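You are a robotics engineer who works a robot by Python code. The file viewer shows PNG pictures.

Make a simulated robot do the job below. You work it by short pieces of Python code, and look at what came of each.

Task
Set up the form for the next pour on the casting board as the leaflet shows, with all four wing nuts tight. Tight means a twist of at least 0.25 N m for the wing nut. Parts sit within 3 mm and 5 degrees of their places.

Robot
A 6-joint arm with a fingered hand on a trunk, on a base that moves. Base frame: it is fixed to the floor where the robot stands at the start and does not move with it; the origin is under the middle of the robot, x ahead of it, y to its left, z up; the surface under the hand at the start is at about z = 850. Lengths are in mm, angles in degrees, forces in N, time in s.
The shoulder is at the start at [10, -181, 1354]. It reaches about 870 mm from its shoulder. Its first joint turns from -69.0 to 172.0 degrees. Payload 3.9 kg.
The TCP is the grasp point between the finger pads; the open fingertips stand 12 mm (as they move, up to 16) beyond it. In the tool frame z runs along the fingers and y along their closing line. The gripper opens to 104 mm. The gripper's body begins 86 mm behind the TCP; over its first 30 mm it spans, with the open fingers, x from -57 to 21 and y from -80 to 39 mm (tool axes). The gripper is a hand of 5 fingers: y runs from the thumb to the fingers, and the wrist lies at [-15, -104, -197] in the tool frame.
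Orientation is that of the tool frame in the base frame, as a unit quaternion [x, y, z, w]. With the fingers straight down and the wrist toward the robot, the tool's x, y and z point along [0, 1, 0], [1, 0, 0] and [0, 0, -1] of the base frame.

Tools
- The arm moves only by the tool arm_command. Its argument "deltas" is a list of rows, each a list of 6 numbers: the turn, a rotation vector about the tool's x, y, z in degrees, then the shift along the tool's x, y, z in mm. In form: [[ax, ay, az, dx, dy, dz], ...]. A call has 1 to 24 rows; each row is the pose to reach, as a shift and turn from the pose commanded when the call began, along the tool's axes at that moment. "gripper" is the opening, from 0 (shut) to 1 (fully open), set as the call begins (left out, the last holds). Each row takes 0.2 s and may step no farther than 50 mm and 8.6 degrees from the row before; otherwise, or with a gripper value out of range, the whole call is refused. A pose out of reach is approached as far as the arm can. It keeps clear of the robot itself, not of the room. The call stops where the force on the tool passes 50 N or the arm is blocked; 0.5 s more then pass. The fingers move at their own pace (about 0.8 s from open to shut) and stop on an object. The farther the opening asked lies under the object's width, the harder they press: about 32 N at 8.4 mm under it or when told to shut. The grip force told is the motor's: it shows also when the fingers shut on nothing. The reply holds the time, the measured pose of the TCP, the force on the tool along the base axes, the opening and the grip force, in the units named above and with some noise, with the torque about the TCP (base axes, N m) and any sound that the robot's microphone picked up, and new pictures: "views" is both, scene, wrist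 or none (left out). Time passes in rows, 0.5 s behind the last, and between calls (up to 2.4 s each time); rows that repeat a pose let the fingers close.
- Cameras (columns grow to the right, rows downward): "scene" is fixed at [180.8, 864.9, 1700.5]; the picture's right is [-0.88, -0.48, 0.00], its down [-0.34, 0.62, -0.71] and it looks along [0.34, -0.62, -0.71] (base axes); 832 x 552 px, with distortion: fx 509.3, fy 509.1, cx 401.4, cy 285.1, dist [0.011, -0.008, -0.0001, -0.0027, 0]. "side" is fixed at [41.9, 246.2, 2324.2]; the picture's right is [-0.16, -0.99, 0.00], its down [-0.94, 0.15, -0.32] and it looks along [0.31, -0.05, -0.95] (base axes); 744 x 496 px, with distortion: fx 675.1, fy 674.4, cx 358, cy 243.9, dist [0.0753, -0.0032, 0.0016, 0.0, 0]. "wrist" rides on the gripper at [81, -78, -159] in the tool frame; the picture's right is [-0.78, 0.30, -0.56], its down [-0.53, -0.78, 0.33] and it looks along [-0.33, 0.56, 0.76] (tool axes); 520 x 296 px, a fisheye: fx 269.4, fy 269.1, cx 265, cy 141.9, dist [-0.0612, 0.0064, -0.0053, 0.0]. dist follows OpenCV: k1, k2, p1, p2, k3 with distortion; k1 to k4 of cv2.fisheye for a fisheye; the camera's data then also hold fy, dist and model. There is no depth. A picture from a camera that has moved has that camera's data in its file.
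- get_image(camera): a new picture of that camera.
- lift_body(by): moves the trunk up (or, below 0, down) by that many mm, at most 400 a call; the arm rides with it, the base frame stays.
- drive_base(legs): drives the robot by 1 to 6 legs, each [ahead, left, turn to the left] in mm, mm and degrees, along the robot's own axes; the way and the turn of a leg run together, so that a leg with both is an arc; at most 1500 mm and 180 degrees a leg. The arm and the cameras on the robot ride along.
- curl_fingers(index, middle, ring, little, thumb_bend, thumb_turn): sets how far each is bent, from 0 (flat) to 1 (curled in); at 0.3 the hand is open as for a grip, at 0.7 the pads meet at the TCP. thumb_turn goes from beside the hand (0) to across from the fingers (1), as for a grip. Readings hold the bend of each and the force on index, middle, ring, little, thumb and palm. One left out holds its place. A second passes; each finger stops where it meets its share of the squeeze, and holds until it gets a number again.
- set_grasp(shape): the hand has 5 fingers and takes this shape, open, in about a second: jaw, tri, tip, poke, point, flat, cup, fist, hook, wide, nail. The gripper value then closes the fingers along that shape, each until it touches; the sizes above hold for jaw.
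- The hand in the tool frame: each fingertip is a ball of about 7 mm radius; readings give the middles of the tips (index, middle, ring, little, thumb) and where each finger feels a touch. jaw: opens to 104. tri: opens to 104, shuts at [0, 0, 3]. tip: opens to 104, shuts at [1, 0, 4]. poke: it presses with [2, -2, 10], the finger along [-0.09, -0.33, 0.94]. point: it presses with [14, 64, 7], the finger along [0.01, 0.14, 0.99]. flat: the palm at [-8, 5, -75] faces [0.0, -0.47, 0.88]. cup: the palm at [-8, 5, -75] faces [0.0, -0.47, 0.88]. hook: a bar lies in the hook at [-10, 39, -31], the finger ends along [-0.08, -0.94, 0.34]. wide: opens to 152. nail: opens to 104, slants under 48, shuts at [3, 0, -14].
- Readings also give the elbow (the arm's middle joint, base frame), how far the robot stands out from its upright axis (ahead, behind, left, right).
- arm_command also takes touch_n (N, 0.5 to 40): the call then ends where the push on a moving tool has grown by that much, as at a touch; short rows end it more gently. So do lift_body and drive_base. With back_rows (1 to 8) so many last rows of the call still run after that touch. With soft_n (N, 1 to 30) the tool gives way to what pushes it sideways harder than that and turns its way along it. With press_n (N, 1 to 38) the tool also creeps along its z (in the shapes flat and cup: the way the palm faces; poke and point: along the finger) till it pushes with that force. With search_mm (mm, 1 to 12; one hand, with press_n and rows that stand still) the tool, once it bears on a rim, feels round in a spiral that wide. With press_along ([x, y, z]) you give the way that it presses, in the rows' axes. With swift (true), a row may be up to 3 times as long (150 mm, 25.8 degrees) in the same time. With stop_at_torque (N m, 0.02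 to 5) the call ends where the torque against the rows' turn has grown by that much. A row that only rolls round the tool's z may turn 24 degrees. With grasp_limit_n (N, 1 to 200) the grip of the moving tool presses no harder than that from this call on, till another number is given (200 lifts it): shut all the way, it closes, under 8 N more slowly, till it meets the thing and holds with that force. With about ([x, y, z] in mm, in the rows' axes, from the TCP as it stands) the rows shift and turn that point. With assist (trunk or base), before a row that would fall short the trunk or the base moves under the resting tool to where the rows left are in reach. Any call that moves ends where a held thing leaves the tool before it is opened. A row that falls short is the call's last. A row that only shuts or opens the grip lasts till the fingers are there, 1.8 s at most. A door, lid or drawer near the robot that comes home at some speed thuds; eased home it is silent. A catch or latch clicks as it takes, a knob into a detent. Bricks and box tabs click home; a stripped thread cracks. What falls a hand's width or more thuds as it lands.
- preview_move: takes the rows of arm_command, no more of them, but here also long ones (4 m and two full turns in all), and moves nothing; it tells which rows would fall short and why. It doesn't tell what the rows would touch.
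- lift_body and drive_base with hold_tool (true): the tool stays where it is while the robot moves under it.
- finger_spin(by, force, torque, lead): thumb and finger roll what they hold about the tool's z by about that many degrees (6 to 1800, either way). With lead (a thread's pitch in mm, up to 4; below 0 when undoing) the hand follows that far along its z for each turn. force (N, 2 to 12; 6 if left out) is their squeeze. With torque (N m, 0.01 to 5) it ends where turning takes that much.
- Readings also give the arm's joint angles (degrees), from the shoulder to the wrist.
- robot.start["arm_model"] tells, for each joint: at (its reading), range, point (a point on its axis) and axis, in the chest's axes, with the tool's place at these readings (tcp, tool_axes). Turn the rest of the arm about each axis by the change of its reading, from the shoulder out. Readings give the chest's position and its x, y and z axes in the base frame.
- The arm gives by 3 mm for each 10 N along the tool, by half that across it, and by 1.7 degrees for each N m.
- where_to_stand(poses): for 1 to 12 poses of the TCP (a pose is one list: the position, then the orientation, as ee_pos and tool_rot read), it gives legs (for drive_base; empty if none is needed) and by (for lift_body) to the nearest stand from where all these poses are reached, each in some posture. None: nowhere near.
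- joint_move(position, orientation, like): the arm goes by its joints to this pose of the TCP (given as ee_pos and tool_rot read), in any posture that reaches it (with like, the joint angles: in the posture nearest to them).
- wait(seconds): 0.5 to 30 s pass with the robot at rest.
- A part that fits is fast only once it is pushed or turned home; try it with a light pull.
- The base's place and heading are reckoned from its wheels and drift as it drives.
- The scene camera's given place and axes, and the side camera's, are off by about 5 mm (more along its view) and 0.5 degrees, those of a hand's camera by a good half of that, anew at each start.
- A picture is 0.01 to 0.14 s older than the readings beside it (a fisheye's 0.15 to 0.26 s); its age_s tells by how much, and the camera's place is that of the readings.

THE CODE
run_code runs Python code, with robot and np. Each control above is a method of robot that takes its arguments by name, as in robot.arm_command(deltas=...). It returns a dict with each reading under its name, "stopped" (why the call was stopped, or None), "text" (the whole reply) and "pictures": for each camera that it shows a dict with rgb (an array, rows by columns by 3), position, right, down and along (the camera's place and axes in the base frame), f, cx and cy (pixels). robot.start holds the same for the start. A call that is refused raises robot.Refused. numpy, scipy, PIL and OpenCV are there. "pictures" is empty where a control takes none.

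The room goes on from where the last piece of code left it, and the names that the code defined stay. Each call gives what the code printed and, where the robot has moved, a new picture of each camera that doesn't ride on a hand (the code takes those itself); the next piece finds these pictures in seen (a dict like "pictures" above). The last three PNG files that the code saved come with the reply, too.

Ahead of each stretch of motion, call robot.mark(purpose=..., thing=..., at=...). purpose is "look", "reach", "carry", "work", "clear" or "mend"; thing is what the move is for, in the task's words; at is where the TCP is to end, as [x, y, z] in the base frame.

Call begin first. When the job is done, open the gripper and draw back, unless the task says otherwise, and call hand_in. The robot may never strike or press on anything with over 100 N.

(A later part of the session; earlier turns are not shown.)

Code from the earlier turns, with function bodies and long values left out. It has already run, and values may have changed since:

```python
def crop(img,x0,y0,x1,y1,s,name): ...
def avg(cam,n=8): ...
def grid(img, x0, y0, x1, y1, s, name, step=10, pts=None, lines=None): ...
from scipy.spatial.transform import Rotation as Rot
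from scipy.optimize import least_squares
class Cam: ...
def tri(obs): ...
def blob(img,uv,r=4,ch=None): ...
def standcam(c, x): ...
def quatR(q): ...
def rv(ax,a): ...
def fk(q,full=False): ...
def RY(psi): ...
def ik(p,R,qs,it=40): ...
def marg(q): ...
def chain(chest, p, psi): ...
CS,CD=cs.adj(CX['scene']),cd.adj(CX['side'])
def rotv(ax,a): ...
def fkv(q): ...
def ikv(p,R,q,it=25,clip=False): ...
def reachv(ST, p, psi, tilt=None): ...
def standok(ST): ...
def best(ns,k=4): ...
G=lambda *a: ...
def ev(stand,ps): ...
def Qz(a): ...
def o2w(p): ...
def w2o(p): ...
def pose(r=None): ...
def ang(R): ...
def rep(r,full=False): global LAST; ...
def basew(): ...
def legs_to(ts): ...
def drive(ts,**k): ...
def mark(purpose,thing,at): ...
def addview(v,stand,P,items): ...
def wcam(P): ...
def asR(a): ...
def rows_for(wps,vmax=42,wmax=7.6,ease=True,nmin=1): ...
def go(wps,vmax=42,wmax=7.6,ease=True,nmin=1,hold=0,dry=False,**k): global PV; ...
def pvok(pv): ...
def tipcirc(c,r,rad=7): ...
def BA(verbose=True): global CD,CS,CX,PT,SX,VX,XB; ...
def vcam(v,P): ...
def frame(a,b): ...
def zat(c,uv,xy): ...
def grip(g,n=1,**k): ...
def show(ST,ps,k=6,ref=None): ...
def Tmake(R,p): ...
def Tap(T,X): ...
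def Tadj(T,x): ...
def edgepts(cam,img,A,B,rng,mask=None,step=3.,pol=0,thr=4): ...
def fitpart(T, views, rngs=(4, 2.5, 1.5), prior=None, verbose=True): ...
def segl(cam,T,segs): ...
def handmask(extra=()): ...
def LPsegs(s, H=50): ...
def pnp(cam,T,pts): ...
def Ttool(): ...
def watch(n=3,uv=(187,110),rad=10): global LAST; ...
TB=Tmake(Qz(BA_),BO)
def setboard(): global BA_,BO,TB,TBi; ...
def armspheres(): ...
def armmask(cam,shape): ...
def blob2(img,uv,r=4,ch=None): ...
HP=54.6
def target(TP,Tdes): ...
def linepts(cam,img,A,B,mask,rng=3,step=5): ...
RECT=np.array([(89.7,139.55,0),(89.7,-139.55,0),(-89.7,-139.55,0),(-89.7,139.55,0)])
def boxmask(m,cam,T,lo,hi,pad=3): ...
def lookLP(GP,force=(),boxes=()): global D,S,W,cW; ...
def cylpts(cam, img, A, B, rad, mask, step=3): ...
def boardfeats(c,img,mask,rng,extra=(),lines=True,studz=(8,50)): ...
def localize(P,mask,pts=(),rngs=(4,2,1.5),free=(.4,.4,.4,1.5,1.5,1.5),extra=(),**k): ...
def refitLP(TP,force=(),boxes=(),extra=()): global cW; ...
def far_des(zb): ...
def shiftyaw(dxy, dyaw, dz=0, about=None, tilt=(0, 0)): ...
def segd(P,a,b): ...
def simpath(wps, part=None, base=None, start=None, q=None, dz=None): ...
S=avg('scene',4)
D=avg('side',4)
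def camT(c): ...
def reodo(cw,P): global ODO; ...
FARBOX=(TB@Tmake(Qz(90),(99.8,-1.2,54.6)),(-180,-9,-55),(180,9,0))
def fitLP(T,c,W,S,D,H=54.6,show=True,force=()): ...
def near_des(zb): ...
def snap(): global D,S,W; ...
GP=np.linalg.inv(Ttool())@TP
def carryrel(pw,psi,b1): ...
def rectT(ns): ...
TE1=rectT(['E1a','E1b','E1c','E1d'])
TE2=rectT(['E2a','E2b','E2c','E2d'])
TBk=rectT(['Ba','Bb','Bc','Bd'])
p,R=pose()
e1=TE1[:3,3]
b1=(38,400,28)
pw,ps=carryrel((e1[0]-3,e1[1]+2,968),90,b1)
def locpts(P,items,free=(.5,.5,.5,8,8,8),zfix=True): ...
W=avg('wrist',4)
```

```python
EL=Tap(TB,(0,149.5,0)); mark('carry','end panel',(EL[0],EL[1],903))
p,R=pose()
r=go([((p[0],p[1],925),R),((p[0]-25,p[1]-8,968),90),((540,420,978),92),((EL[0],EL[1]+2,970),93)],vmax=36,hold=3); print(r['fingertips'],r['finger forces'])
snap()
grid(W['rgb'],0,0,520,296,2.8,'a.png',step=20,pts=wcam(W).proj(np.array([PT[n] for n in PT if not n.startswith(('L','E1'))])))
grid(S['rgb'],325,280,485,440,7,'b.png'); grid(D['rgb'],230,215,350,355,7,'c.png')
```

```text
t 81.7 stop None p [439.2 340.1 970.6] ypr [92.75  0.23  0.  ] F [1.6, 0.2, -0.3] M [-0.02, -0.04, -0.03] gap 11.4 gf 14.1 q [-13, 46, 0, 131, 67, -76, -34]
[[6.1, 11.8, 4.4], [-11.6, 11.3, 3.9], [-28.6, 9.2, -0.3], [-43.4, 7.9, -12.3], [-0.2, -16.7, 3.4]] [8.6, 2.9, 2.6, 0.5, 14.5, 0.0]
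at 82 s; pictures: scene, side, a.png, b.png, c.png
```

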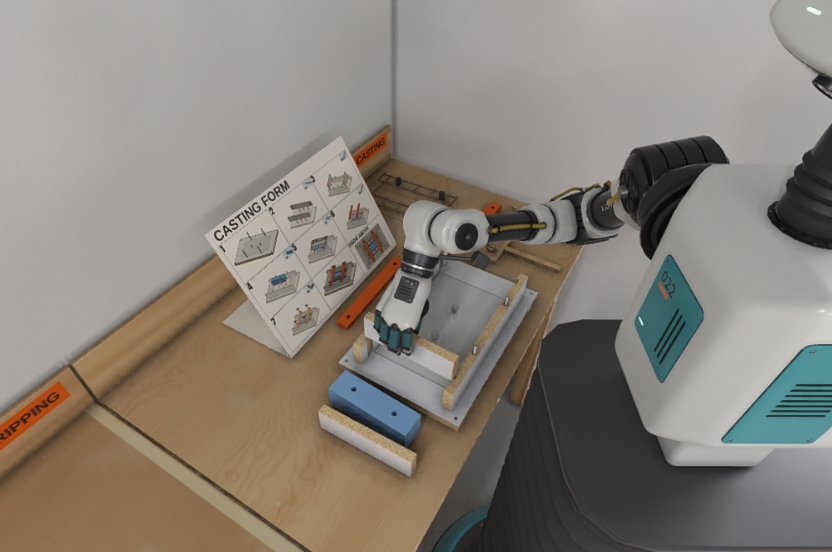

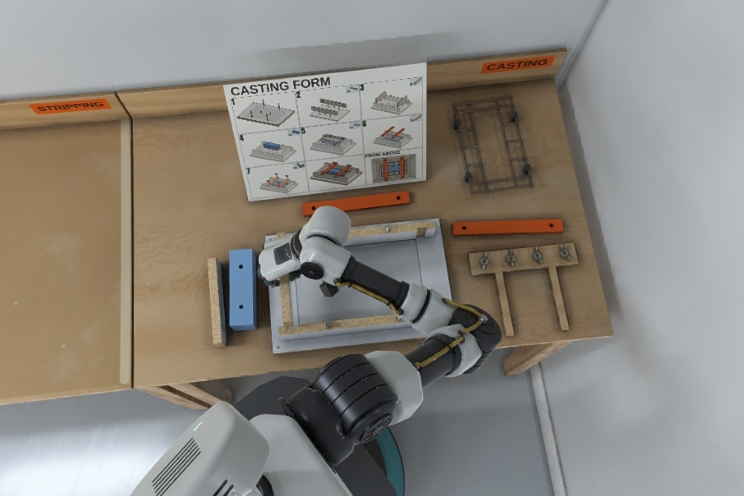

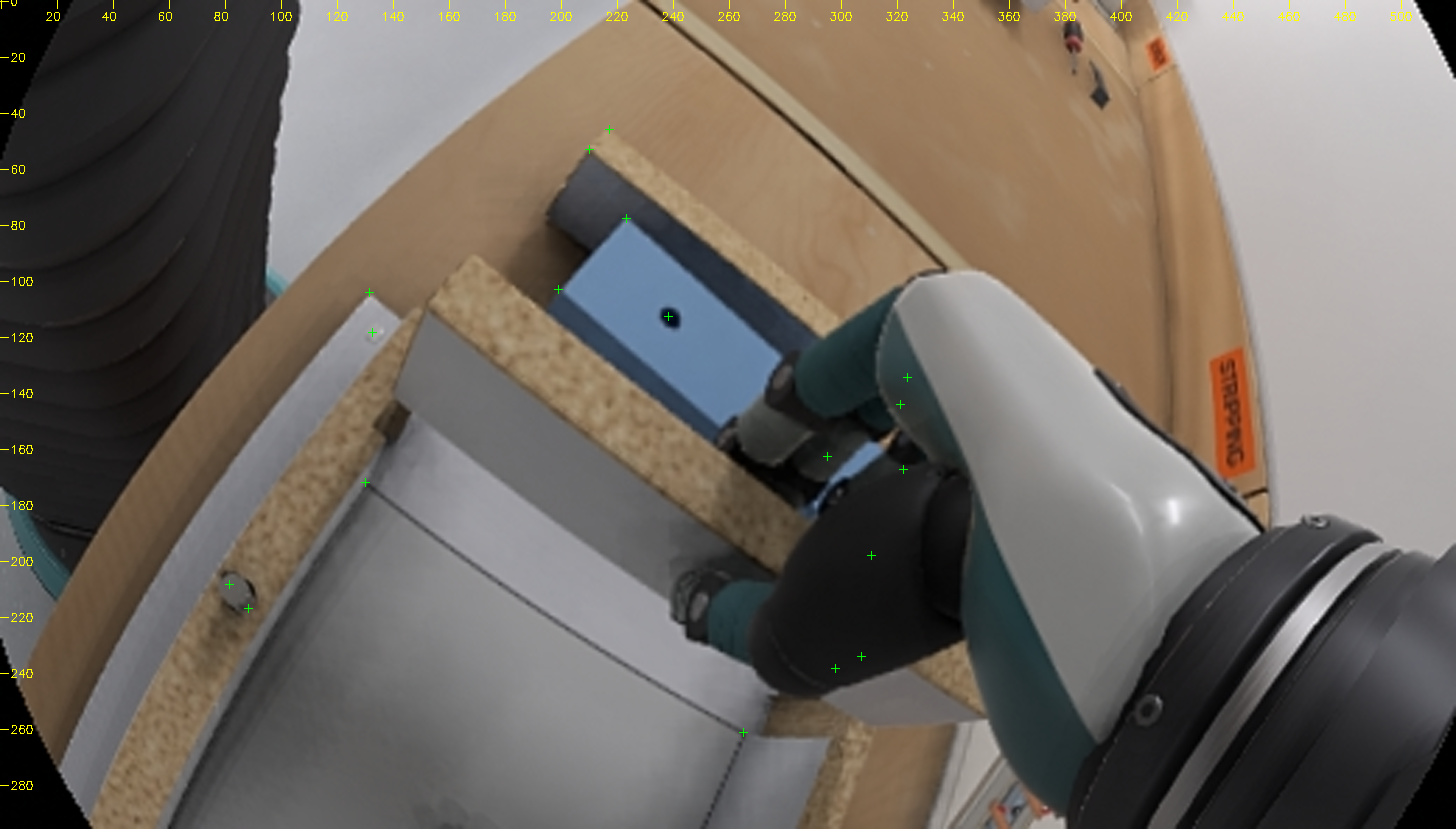

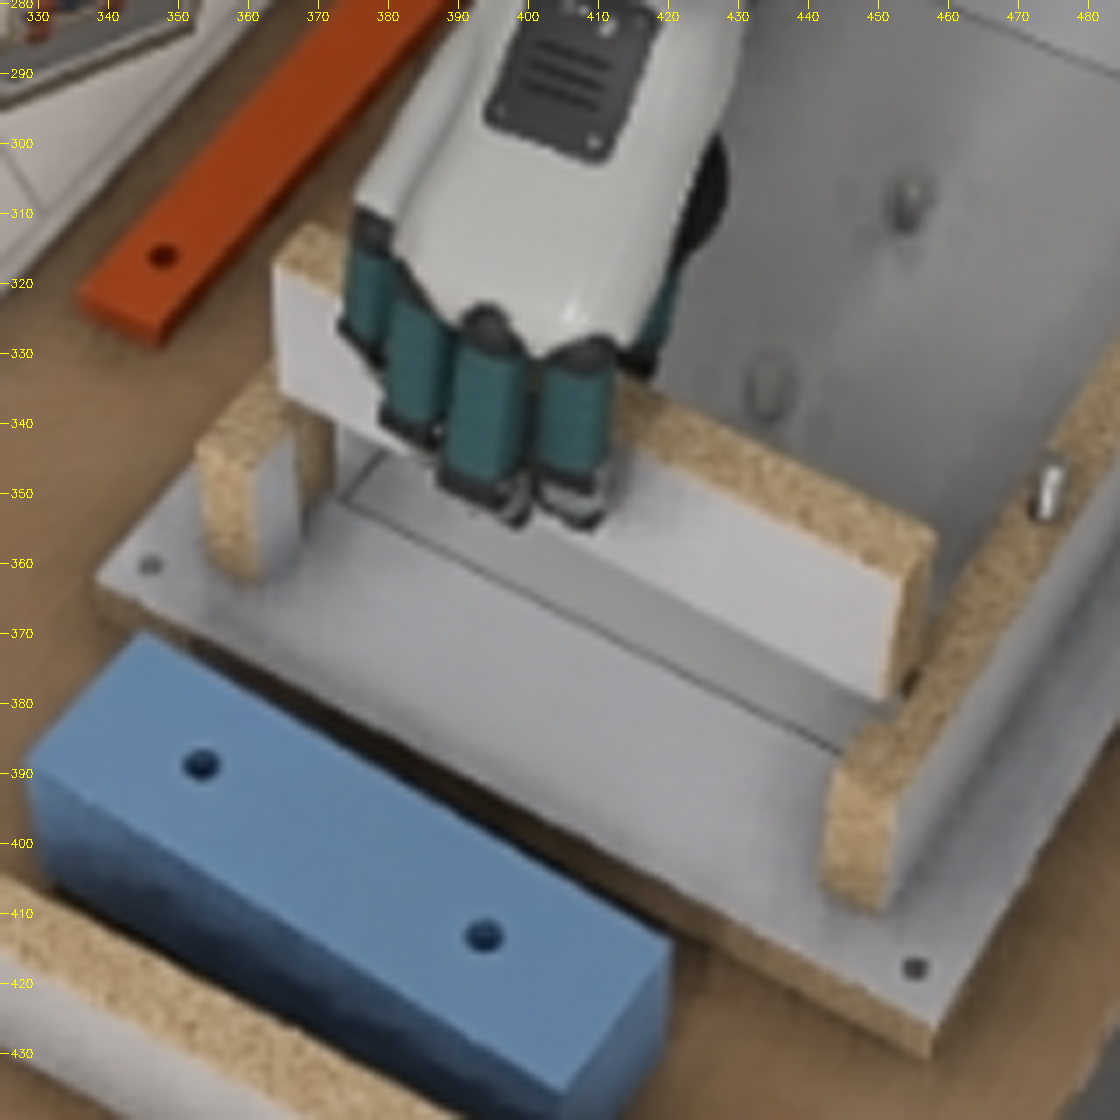

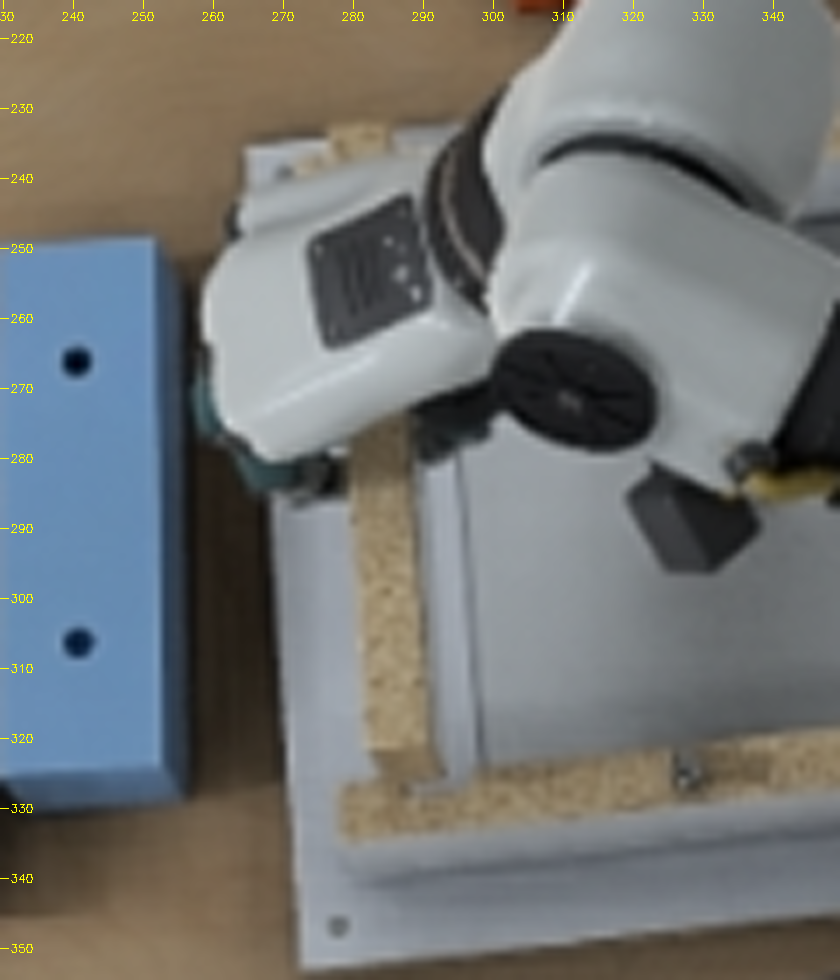

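```python
def boxsegs(cam,T,hx,hy,z0,z1,minang=.1,inset=1.5):
    Cp=Tap(np.linalg.inv(T),cam.C); lo=np.array([-hx,-hy,z0]);hi=np.array([hx,hy,z1]); S_=[]
    for ax in range(3):
        o=[i for i in range(3) if i!=ax]
        for s0 in(0,1):
            for s1 in(0,1):
                A=np.zeros(3);A[o[0]]=(lo,hi)[s0][o[0]];A[o[1]]=(lo,hi)[s1][o[1]];B=A.copy();A[ax]=lo[ax]+inset;B[ax]=hi[ax]-inset
                d=Cp-(A+B)/2; d/=np.linalg.norm(d); f0=d[o[0]]*(2*s0-1); f1=d[o[1]]*(2*s1-1)
                if max(f0,f1)>minang: S_.append((tuple(A),tuple(B)))
    return S_
def inboard(T,pts=()):
    Tb=TBi@T; print('in board',Tb[:3,3],'x',Tb[:3,0].round(4).tolist(),'z',Tb[:3,2].round(4).tolist(),[Tap(Tb,p).round(2).tolist() for p in pts])
def fitbox(T,c,dims,rngs=(3,2,1.5),cams='wsd',pts={},wmask=None,name='a.png',prior=None):
    views=[]
    for nm,cam,img in [('w',c,W['rgb']),('s',CS,S['rgb']),('d',CD,D['rgb'])]:
        if nm not in cams: continue
        m=(handmask() if wmask is None else wmask) if nm=='w' else armmask(cam,img.shape)
        views.append(dict(cam=cam,img=img,mask=m,segs=boxsegs(cam,T,*dims),pts=pts.get(nm,[])))
    T=fitpart(T,views,rngs=rngs,prior=prior)
    for v in views:
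        if v['pts']: print([v['cam'].proj(Tap(T,X))-uv for X,uv,_ in v['pts']])
    return T
DE=(94,9.2,-54.6,0)
G0=Tmake(np.diag([-1.,1,-1]),[0,-2.5,-18]); c=wcam(W)
NEARBOX=(TB@Tmake(Qz(-90),(-99.5,0,54.6)),(-180,-9,-55),(180,9,0))
pts=[((-94,-9.2,0),(151.3,108.5)),((-94,9.2,0),(168.5,90)),((-94,-9.2,-54.6),(140,142.5)),((94,-9.2,-54.6),(311,258.7))]
T,e=pnp(c,Ttool()@G0,pts); print(e)
m=boxmask(handmask(),c,T,(-94,-9,-55),(94,9,0),2); m=boxmask(m,c,*NEARBOX,0); m=boxmask(m,c,*FARBOX,0)
cW=localize(W,m,pts=[(PT['Bn'],blob2(W['rgb'],(239,112.7),6),.2),(PT['rNL'],np.array([130.8,172.3]),.5),(PT['rFL'],np.array([265.2,261.7]),.5),(PT['bdNL'],np.array([132,104.5]),.5),(PT['sNL'],np.array([82.2,208.7]),.7)],studz=None)
T,e=pnp(cW,T,pts)
TP=fitbox(T,cW,DE); inboard(TP,[(94,0,-54.6),(-94,0,-54.6)]); Gp=np.linalg.inv(Ttool())@TP; print(Gp[:3,3],np.degrees(Rot.from_matrix(Gp[:3,:3]@G0[:3,:3].T).as_rotvec()))
def groove(T,x): return [Tap(T,[(x-10,9.3,0),(x-10,3.3,0),(x+10,3.3,0),(x+10,9.3,0)]),Tap(T,[(x-10,9.3,0),(x-10,9.3,-54)])]
L=segl(cW,TP,boxsegs(cW,TP,*DE))+[cW.proj(g) for g in groove(NEARBOX[0],-150.2)+groove(FARBOX[0],150.2)]
grid(W['rgb'],110,80,360,296,6,'a.png',lines=L)
grid(S['rgb'],345,300,485,420,8,'b.png',lines=segl(CS,TP,boxsegs(CS,TP,*DE))+[CS.proj(g) for g in groove(NEARBOX[0],-150.2)+groove(FARBOX[0],150.2)])
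```

```text
[ 0.25 -0.18 -0.16  0.48 -0.25 -0.35  0.16  0.03]
loc n 33 5 adj [-0.1   0.11 -0.08 -0.42 -0.14 -0.01] med 0.08 pts [array([-0.03,  0.  ]), array([-0.07,  0.08]), array([ 0.52, -0.28]), array([0.01, 0.01]), array([-0.1 ,  0.19])] sd [0.14 0.22 0.08 1.11 0.76 0.4 ]
fit n 226 med 0.92 sd [0.1  0.15 0.06 0.13 0.09 0.18]
in board [ -1.99 154.5  123.87] x [0.9996, -0.0153, 0.0226] z [-0.0226, -0.0004, 0.9997] [[93.21, 153.08, 71.41], [-94.72, 155.96, 67.16]]
[  0.74  -0.17 -19.01] [ 0.26 -1.3   6.66]
at 82 s; pictures: a.png, b.png
```

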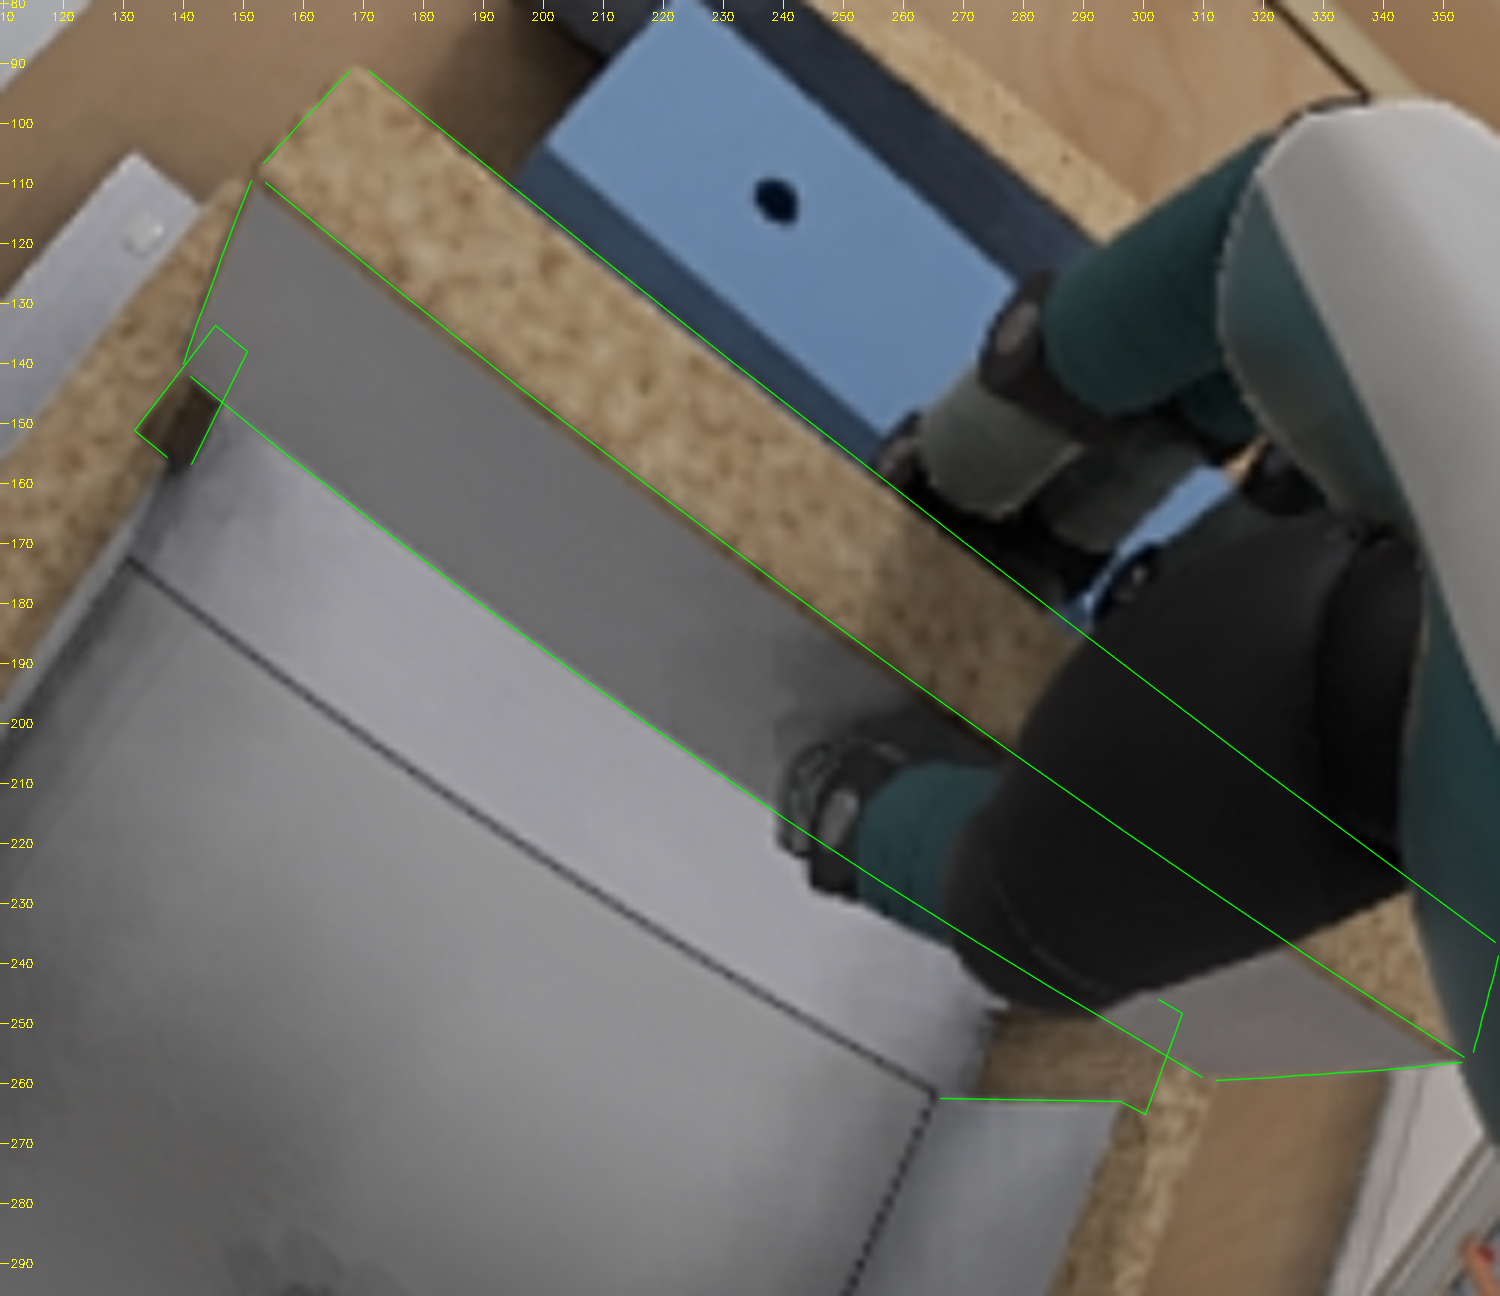

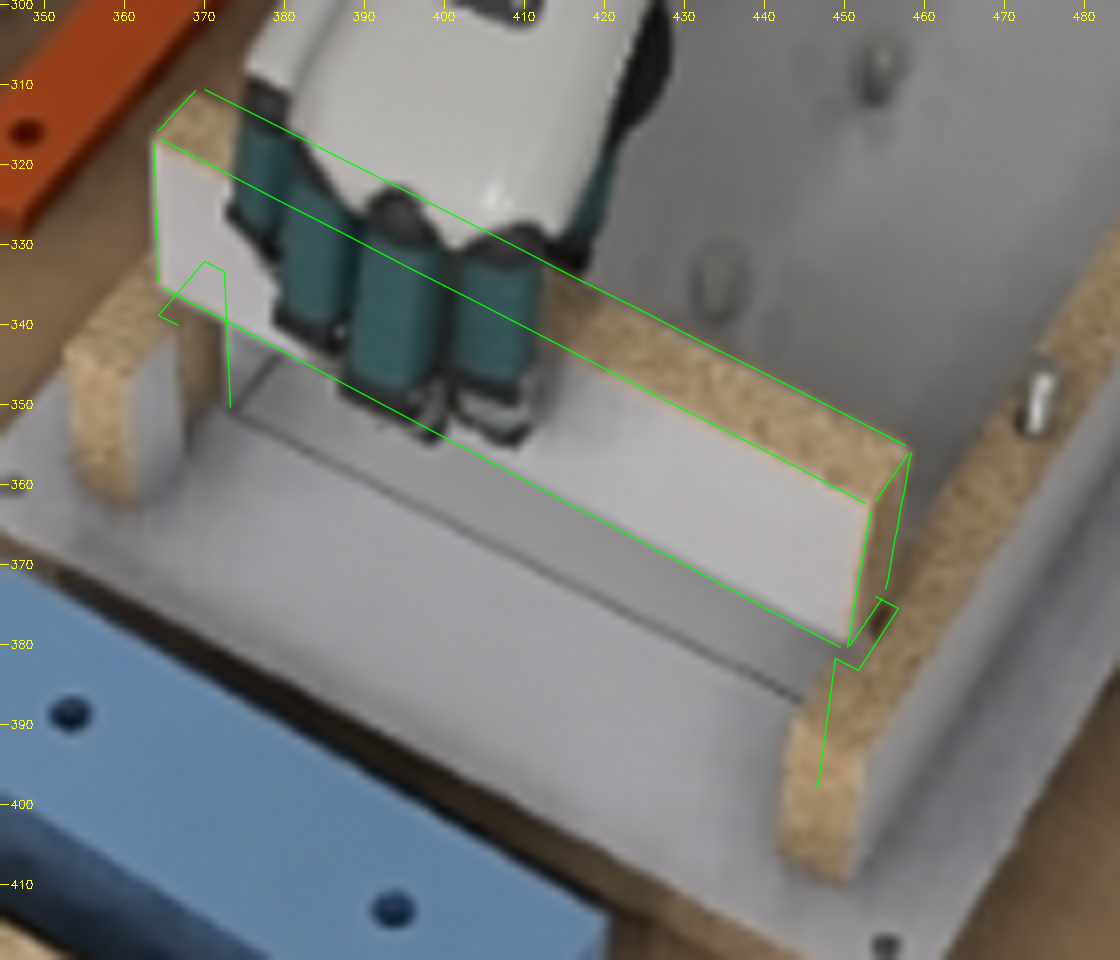

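```python
def fitdims(T,c,dims,cams='wsd',wmask=None):
    d=np.array([dims[0],dims[1],-dims[2]],float)
    for rng in (2,1.5):
        E=[]
        for nm,cam,img in [('w',c,W['rgb']),('s',CS,S['rgb']),('d',CD,D['rgb'])]:
            if nm not in cams: continue
            m=(handmask() if wmask is None else wmask) if nm=='w' else armmask(cam,img.shape); X=[];U=[];N=[]
            for A,B in boxsegs(cam,T,d[0],d[1],-d[2],0):
                A=np.array(A);B=np.array(B)
                for t,u,nn in edgepts(cam,img,Tap(T,A),Tap(T,B),rng,m,step=2): X.append((A+t*(B-A))/d);U.append(u);N.append(nn)
            if X: E.append((cam,np.array(X),np.array(U),np.array(N)))
        f=lambda x:np.concatenate([((cam.proj(Tap(Tadj(T,x[:6]),X*(d+x[6:])))-U)*N).sum(1)/.3 for cam,X,U,N in E]+[x/5])
        s=least_squares(f,np.zeros(9),loss='cauchy',f_scale=1.5); T=Tadj(T,s.x[:6]); d=d+s.x[6:]
    print('dims',d,'med',np.median(np.abs(s.fun)).round(2),'sd',np.sqrt(np.diag(np.linalg.inv(s.jac.T@s.jac)))); return T,d
T2,d=fitdims(TP,cW,DE); inboard(T2,[(d[0],0,-d[2]),(-d[0],0,-d[2])])
grid(W['rgb'],120,130,160,170,22,'a.png',step=5,lines=[cW.proj(g) for g in groove(NEARBOX[0],-150.2)])
# near and far long panel from the fixed cameras
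for nm,T0 in [('near',NEARBOX[0]),('far',FARBOX[0])]:
    vs=[dict(cam=cam,img=im['rgb'],mask=boxmask(armmask(cam,im['rgb'].shape),cam,TP,(-94,-9,-55),(94,9,0),1),segs=[s for s in LPsegs(1,HP)+LPsegs(-1,HP)+[((x,3.8,0),(x,9,0)) for x in(140.2,160.2,-140.2,-160.2)] if s[0][2]==0]) for cam,im in[(CS,S),(CD,D)]]
    vs.append(dict(cam=cW,img=W['rgb'],mask=boxmask(handmask(),cW,TP,(-94,-9,-55),(94,9,0),2),segs=vs[0]['segs']))
    Tq=fitpart(T0,vs,rngs=(1.5,1.5),prior=np.array([.02,.02,1,2,2,.3])); inboard(Tq,[(150.2,6.5,0),(-150.2,6.5,0)])
```

```text
dims [94.66  8.83 53.77] med 0.26 sd [0.09 0.14 0.08 0.26 0.1  0.17 0.24 0.03 0.19]
in board [ -1.29 154.62 123.15] x [0.9998, -0.0129, 0.0138] z [-0.0137, 0.0085, 0.9999] [[94.1, 152.94, 70.7], [-95.2, 155.39, 68.08]]
fit n 473 med 0.52 sd [0.02 0.02 0.03 0.22 0.05 0.16]
in board [-99.08  -0.11  54.09] x [-0.0003, -1.0, -0.0002] z [0.0001, -0.0002, 1.0] [[-92.63, -150.31, 54.06], [-92.54, 150.09, 54.11]]
fit n 73 med 0.45 sd [0.02 0.02 0.06 0.45 0.21 0.3 ]
in board [99.96 -0.49 54.73] x [0.0011, 1.0, 0.0] z [-0.0, -0.0, 1.0] [[93.63, 149.72, 54.74], [93.3, -150.68, 54.72]]
at 82 s; pictures: a.png
```

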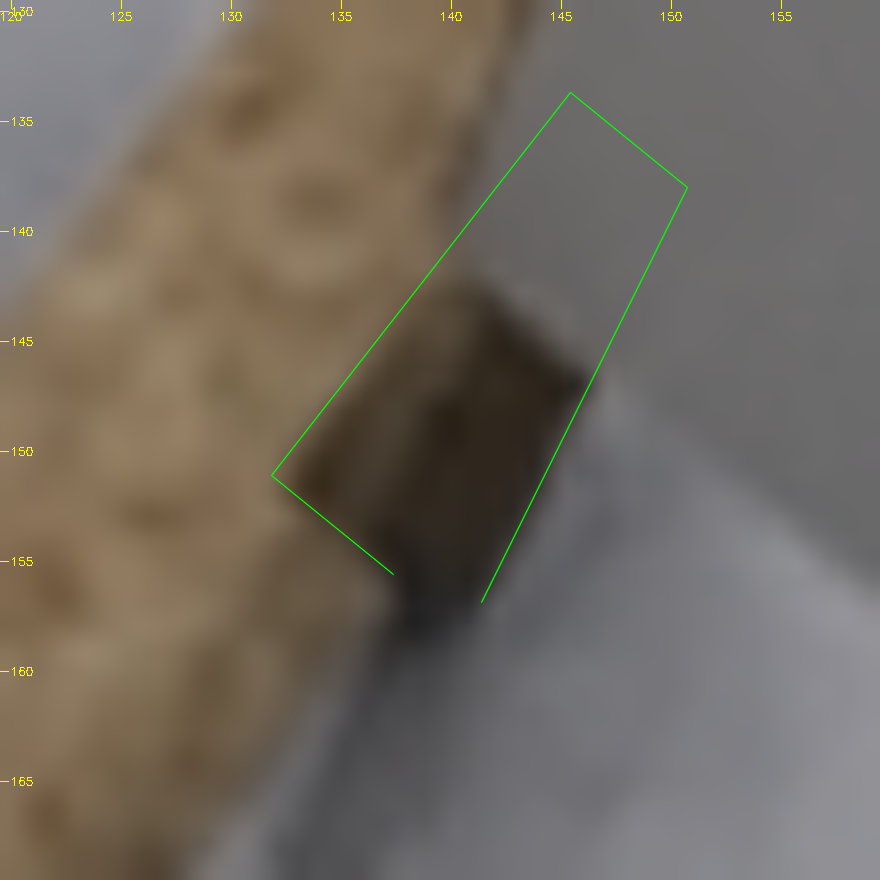

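```python
DE=(94.7,8.9,-53.9,0); TP=T2
GP=np.linalg.inv(Ttool())@TP
def EL_des(zb): return TB@Tmake(Qz(-.2),(.45,149.7,zb+53.9))
go([target(TP,EL_des(59))],vmax=8,wmax=2,hold=3)
snap()
def locL():
    c=wcam(W); T=Ttool()@GP
    m=boxmask(handmask(),c,T,(-94,-9,-55),(94,9,0),2); m=boxmask(m,c,*NEARBOX,0); m=boxmask(m,c,*FARBOX,0)
    return localize(W,m,pts=[(PT['Bn'],blob2(W['rgb'],c.proj(PT['Bn']),6.5),.2)],studz=None)
cW=locL()
TP=fitbox(Ttool()@GP,cW,DE); inboard(TP,[(94.7,0,-53.9),(-94.7,0,-53.9)])
TQ=fitbox(TP,cW,DE,cams='sd',prior=np.array([.2,.2,1,2,2,2])); inboard(TQ,[(94.7,0,-53.9),(-94.7,0,-53.9)])
NEARBOX=(TB@Tmake(Qz(-90),(-99.1,-.1,54.3)),(-180,-9,-55),(180,9,0)); FARBOX=(TB@Tmake(Qz(90),(99.95,-.7,54.5)),(-180,-9,-55),(180,9,0))
def groove(T,x): return [Tap(T,[(x-10,9.3,0),(x-10,3.8,0),(x+10,3.8,0),(x+10,9.3,0)]),Tap(T,[(x-10,9.3,0),(x-10,9.3,-54)])]
grid(W['rgb'],110,80,360,296,6,'a.png',lines=segl(cW,TP,boxsegs(cW,TP,*DE))+[cW.proj(g) for g in groove(NEARBOX[0],-150.2)+groove(FARBOX[0],150.2)])
```

```text
t 83.0 stop None p [441.7 332.2 959.6] ypr [93.21  0.44  0.58] F [0.0, -0.5, -2.0] M [0.0, -0.03, 0.01] gap 10.6 gf 13.8 q [-14, 48, 0, 129, 70, -73, -36]
loc n 61 1 adj [ 0.01  0.11 -0.08  0.03 -1.1  -1.82] med 0.23 pts [array([0.23, 1.16])] sd [0.16 0.22 0.09 1.1  0.79 0.49]
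fit n 229 med 0.31 sd [0.08 0.13 0.06 0.14 0.08 0.15]
in board [  1.06 146.84 113.96] x [0.9999, -0.0002, 0.0107] z [-0.0107, 0.006, 0.9999] [[96.34, 146.49, 61.08], [-93.05, 146.53, 59.04]]
fit n 83 med 0.26 sd [0.17 0.19 0.26 0.25 0.32 0.39]
in board [  2.14 145.84 111.87] x [0.9999, 0.0036, 0.0114] z [-0.0114, 0.0071, 0.9999] [[97.45, 145.8, 59.06], [-91.94, 145.12, 56.89]]
at 83 s; pictures: scene, side, a.png
```

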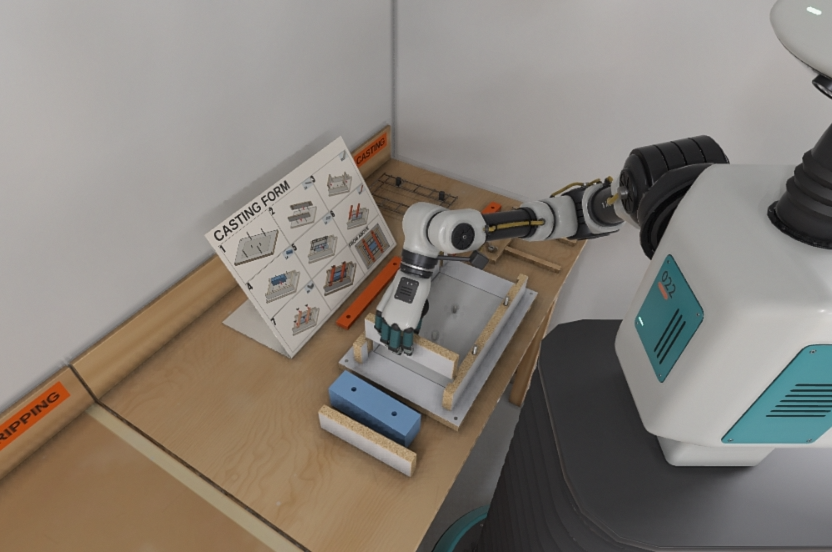

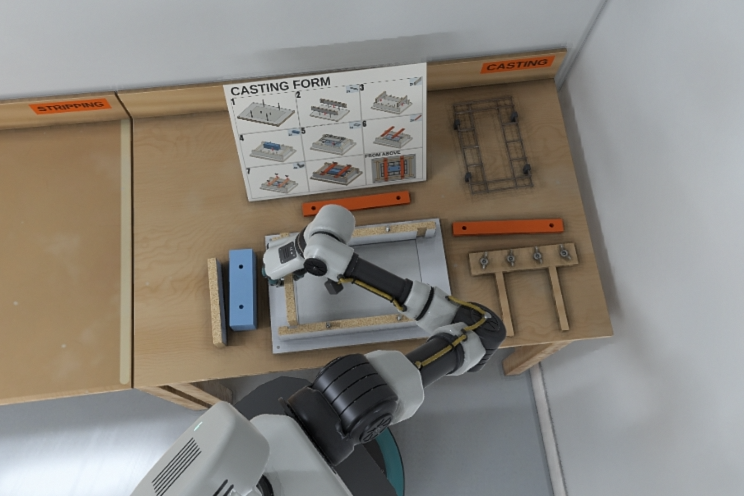

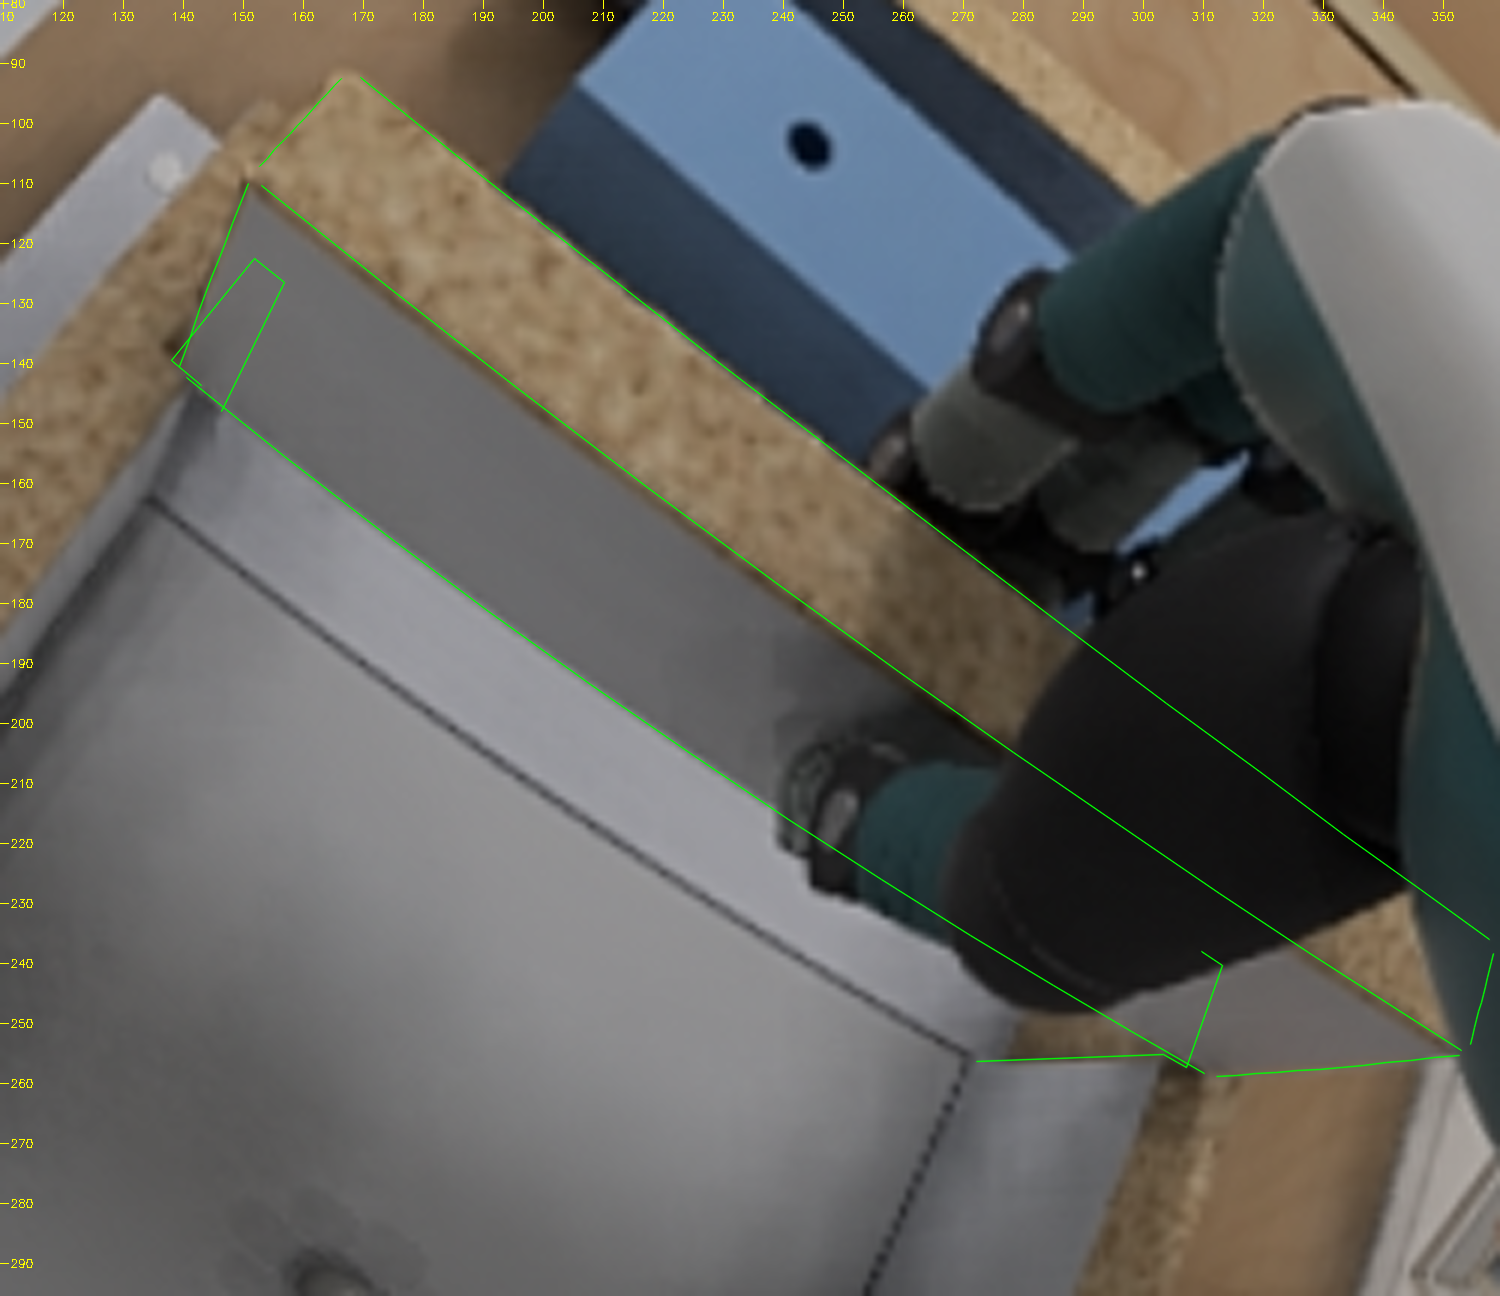

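```python
def blocked(C,X,boxes,pad=0.):
    out=np.zeros(len(X),bool)
    for T,lo,hi in boxes:
        Ti=np.linalg.inv(T); c=Tap(Ti,C); x=Tap(Ti,X); d=x-c; d[np.abs(d)<1e-9]=1e-9
        t0=(np.array(lo)-pad-c)/d; t1=(np.array(hi)+pad-c)/d; tn=np.minimum(t0,t1).max(1); tf=np.maximum(t0,t1).min(1)
        out|=(tn<tf)&(tn<1-(1.5+2*max(pad,0))/np.linalg.norm(d,axis=1))&(tf>0)
    return out
def LPtop(): 
    return [((-179,-9.3,0),(179,-9.3,0)),((-139,9.3,0),(139,9.3,0))]+[((s*a,y,0),(s*b,y2,0)) for s in(1,-1) for a,y,b,y2 in[(161,9.3,179,9.3),(180,-8,180,8)]]+[((s*x,9.3,-2),(s*x,9.3,-45)) for s in(1,-1) for x in(140.2,160.2)]
STATIC={'board':(TB,(-135,-200.4,-19),(135,200.4,0)),'near':NEARBOX,'far':FARBOX,'E2':(TE2,(-94.7,-8.9,-53.9),(94.7,8.9,0)),'block':(TBk,(-85,-25,-54),(85,25,0))}
def statfeats(c,img,mask,rng,held=(),skip=()):
    E=[]
    for nm,(T,lo,hi) in STATIC.items():
        if nm in skip: continue
        segs=LPtop() if nm in('near','far') else [s for s in boxsegs(c,T,hi[0],hi[1],lo[2],hi[2]) if s[0][2]==hi[2] and s[1][2]==hi[2]]
        for A,B in segs:
            A=Tap(T,A);B=Tap(T,B)
            if min((A-c.C)@c.R[2],(B-c.C)@c.R[2])<20: continue
            e=edgepts(c,img,A,B,rng,mask,step=4,thr=7)
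            if not e: continue
            X=np.array([A+t*(B-A) for t,_,_ in e]); bl=blocked(c.C,X,[v for k,v in STATIC.items() if k!=nm],1.5)|blocked(c.C,X,[STATIC[nm]],-.6)|blocked(c.C,X,held,3)
            E+=[(x,u,nn,.45) for x,(t,u,nn),b in zip(X,e,bl) if not b]
    R_=Tap(TB,RECT)
    for i in ((1,3) if 'lines' not in skip else ()):
        A,B=R_[i],R_[(i+1)%4]; e=linepts(c,img,A+.06*(B-A),B-.06*(B-A),mask,rng,4)
        if e:
            bl=blocked(c.C,np.array([q[0] for q in e]),[v for k,v in STATIC.items() if k!='board']+list(held),2); E+=[q+(.2,) for q,b in zip(e,bl) if not b]
    return E
def loc2(P,held=(),marks=(),pts=(),rngs=(4,2,1.5),free=(.4,.4,.4,2,2,1.5),skip=(),mask=None,c0=None,show=None):
    c0=c0 or wcam(P); c=c0; mask=handmask() if mask is None else mask; img=P['rgb']
    for rng in rngs:
        E=statfeats(c,img,mask,rng,held,skip); P_=list(pts)
        for X,rad,ch in marks:
            u=c.proj(X); r=c.f*rad/np.linalg.norm(X-c.C)+1.5
            if (X-c.C)@c.R[2]>0 and 6<u[0]<513 and 6<u[1]<289 and not mask[max(0,int(u[1]-r)):int(u[1]+r+1),max(0,int(u[0]-r)):int(u[0]+r+1)].any() and not blocked(c.C,np.array([X]),list(held),5)[0]:
                b=blob2(img,u,r,ch)
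                if np.linalg.norm(b-u)<rng+1: P_.append((X,b,.12))
        X=np.array([e[0] for e in E]);U=np.array([e[1] for e in E]);N=np.array([e[2] for e in E]);SG=np.array([e[3] for e in E])
        def f(x):
            cc=c0.adj(x); return np.concatenate([x/np.array(free),((cc.proj(X)-U)*N).sum(1)/SG]+[(cc.proj(Xw)-uv)/sg for Xw,uv,sg in P_])
        s=least_squares(f,np.zeros(6),loss='cauchy',f_scale=1.5); c=c0.adj(s.x)
    print('loc n',len(E),'adj',s.x,'med',np.median(np.abs(s.fun[6:])).round(2),'pts',[c.proj(Xw)-uv for Xw,uv,_ in P_])
    if show: grid(img,0,0,520,296,2.8,show,step=20,pts=c.proj(X))
    return c
def hb(T,D_): return (T,(-D_[0],-D_[1],D_[2]),(D_[0],D_[1],D_[3]))
MB=[(PT['Bn'],5.2,None),(PT['Bf'],5.2,None)]
cW=loc2(W,[hb(TP,DE)],MB,show='a.png')
TP=fitbox(TP,cW,DE); inboard(TP,[(94.7,0,-53.9),(-94.7,0,-53.9)])
```

```text
loc n 213 adj [-0.05 -0.11 -0.05 -1.08  0.32  0.6 ] med 0.22 pts [array([ 0.05, -0.12])]
fit n 232 med 0.39 sd [0.08 0.14 0.06 0.13 0.08 0.16]
in board [  2.14 146.52 112.77] x [1.0, 0.0032, 0.0067] z [-0.0067, -0.0017, 1.0] [[97.2, 146.92, 59.51], [-92.19, 146.3, 58.23]]
at 83 s; pictures: a.png
```

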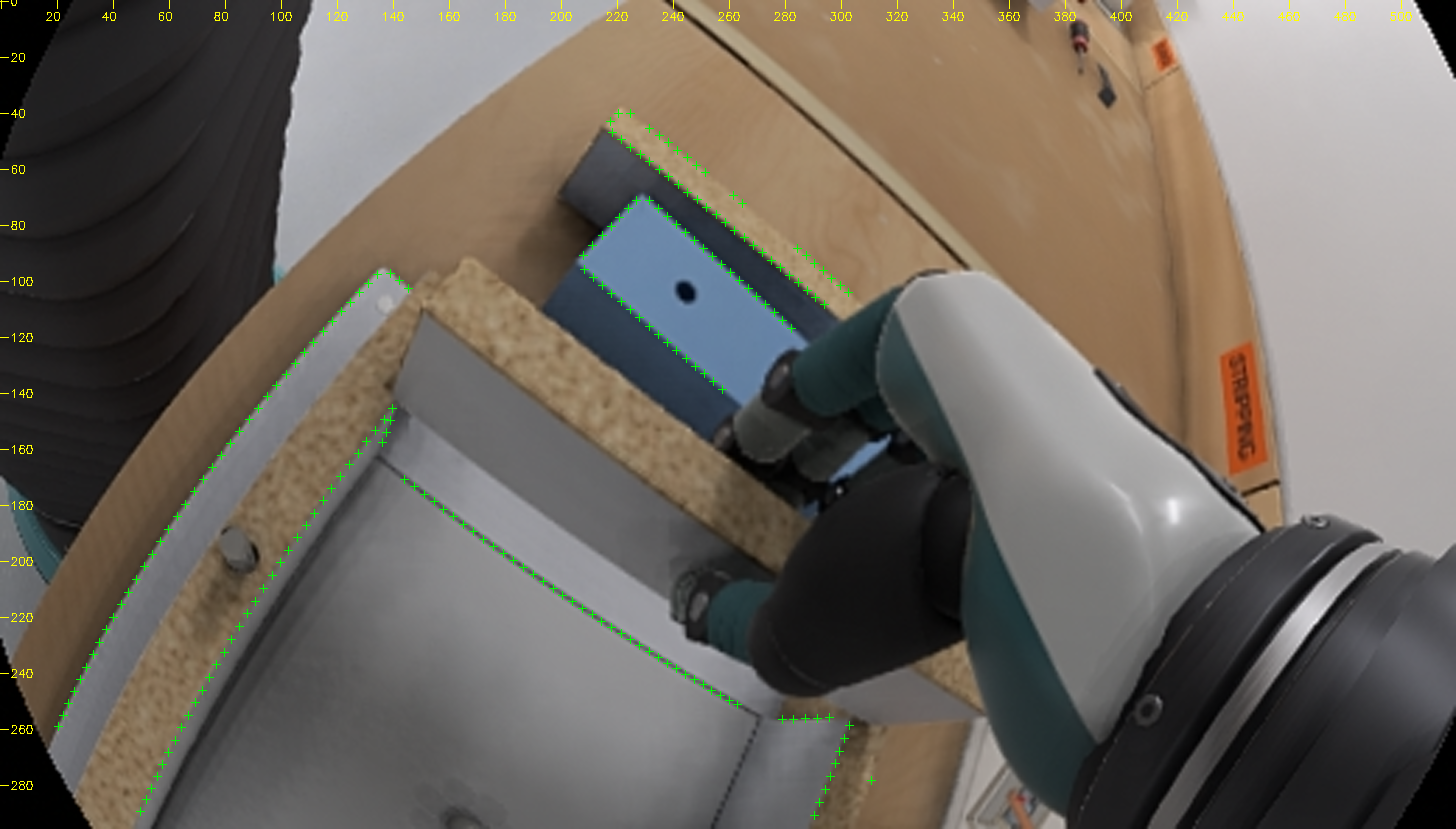

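```python
GP=np.linalg.inv(Ttool())@TP
go([shiftyaw((-1.8,2.8),-.35,-1.5,(2.5,146.6,59))],vmax=3,hold=3)
def lookE(marks):
    global cW
    snap(); T=Ttool()@GP; cW=loc2(W,[hb(T,DE)],marks)
    T=camT(cW)@np.linalg.inv(camT(wcam(W)))@T
    T=fitbox(T,cW,DE); inboard(T,[(94.7,0,-53.9),(-94.7,0,-53.9)]); return T
TP=lookE(MB)
```

```text
t 84.3 stop None p [441.  334.3 959.2] ypr [93.21  0.44  0.58] F [0.8, 0.1, -1.9] M [-0.01, -0.01, -0.03] gap 10.6 gf 14.4 q [-13, 46, 0, 129, 69, -75, -37]
loc n 172 adj [-0.02 -0.17 -0.12 -1.06  0.87 -0.17] med 0.18 pts [array([ 0.03, -0.06])]
fit n 236 med 0.42 sd [0.08 0.13 0.06 0.12 0.08 0.15]
in board [  1.24 149.44 111.48] x [1.0, 0.0039, 0.0052] z [-0.0051, -0.0022, 1.0] [[96.22, 149.93, 58.07], [-93.18, 149.19, 57.09]]
at 84 s; pictures: scene, side
```

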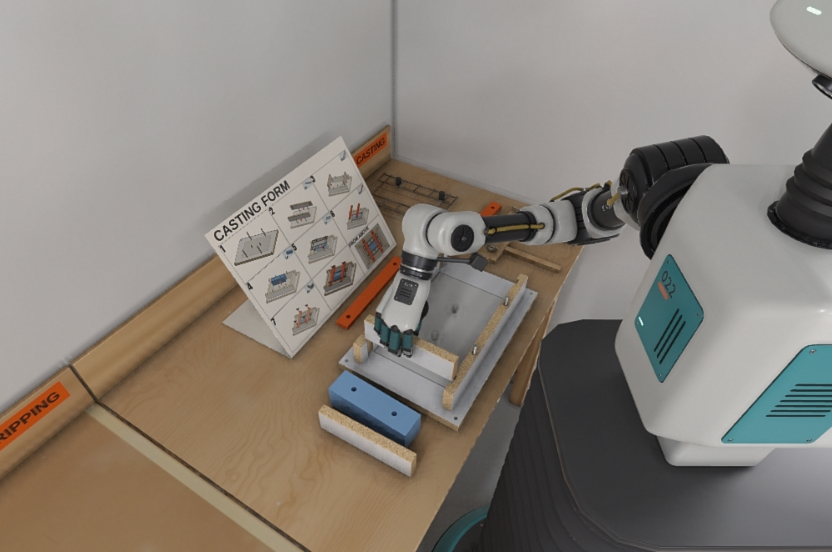

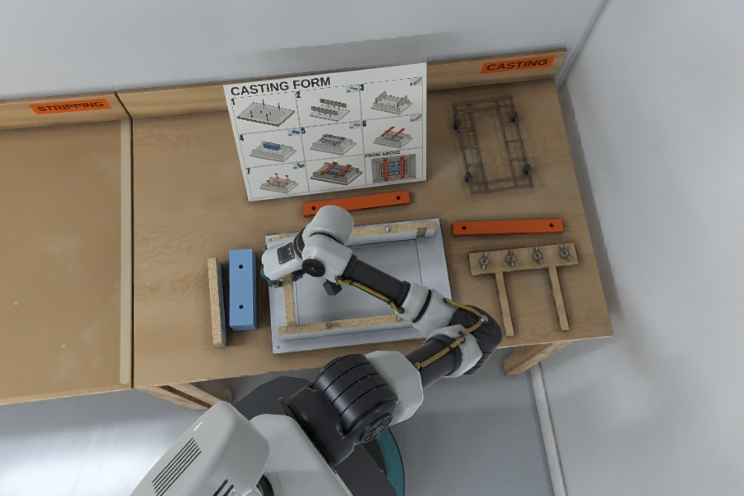

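```python
GP=np.linalg.inv(Ttool())@TP
r=go([shiftyaw((-1.0,.1),-.25,-.5,(1.5,149.5,57)),shiftyaw((-1.0,.1),-.25,-1.5,(1.5,149.5,57)),shiftyaw((-1.0,.1),-.25,-14,(1.5,149.5,57))],vmax=1.5,ease=False,touch_n=5)
print(Tap(TBi@Ttool()@GP,(0,0,-53.9)))
```

```text
t 86.9 stop None p [440.2 334.8 944.1] ypr [92.75  0.44  0.7 ] F [0.7, 1.9, -0.6] M [0.0, 0.01, 0.0] gap 9.9 gf 14.5 q [-14, 43, 0, 128, 67, -75, -39]
[  0.63 150.01  42.48]
at 87 s; pictures: scene, side
```

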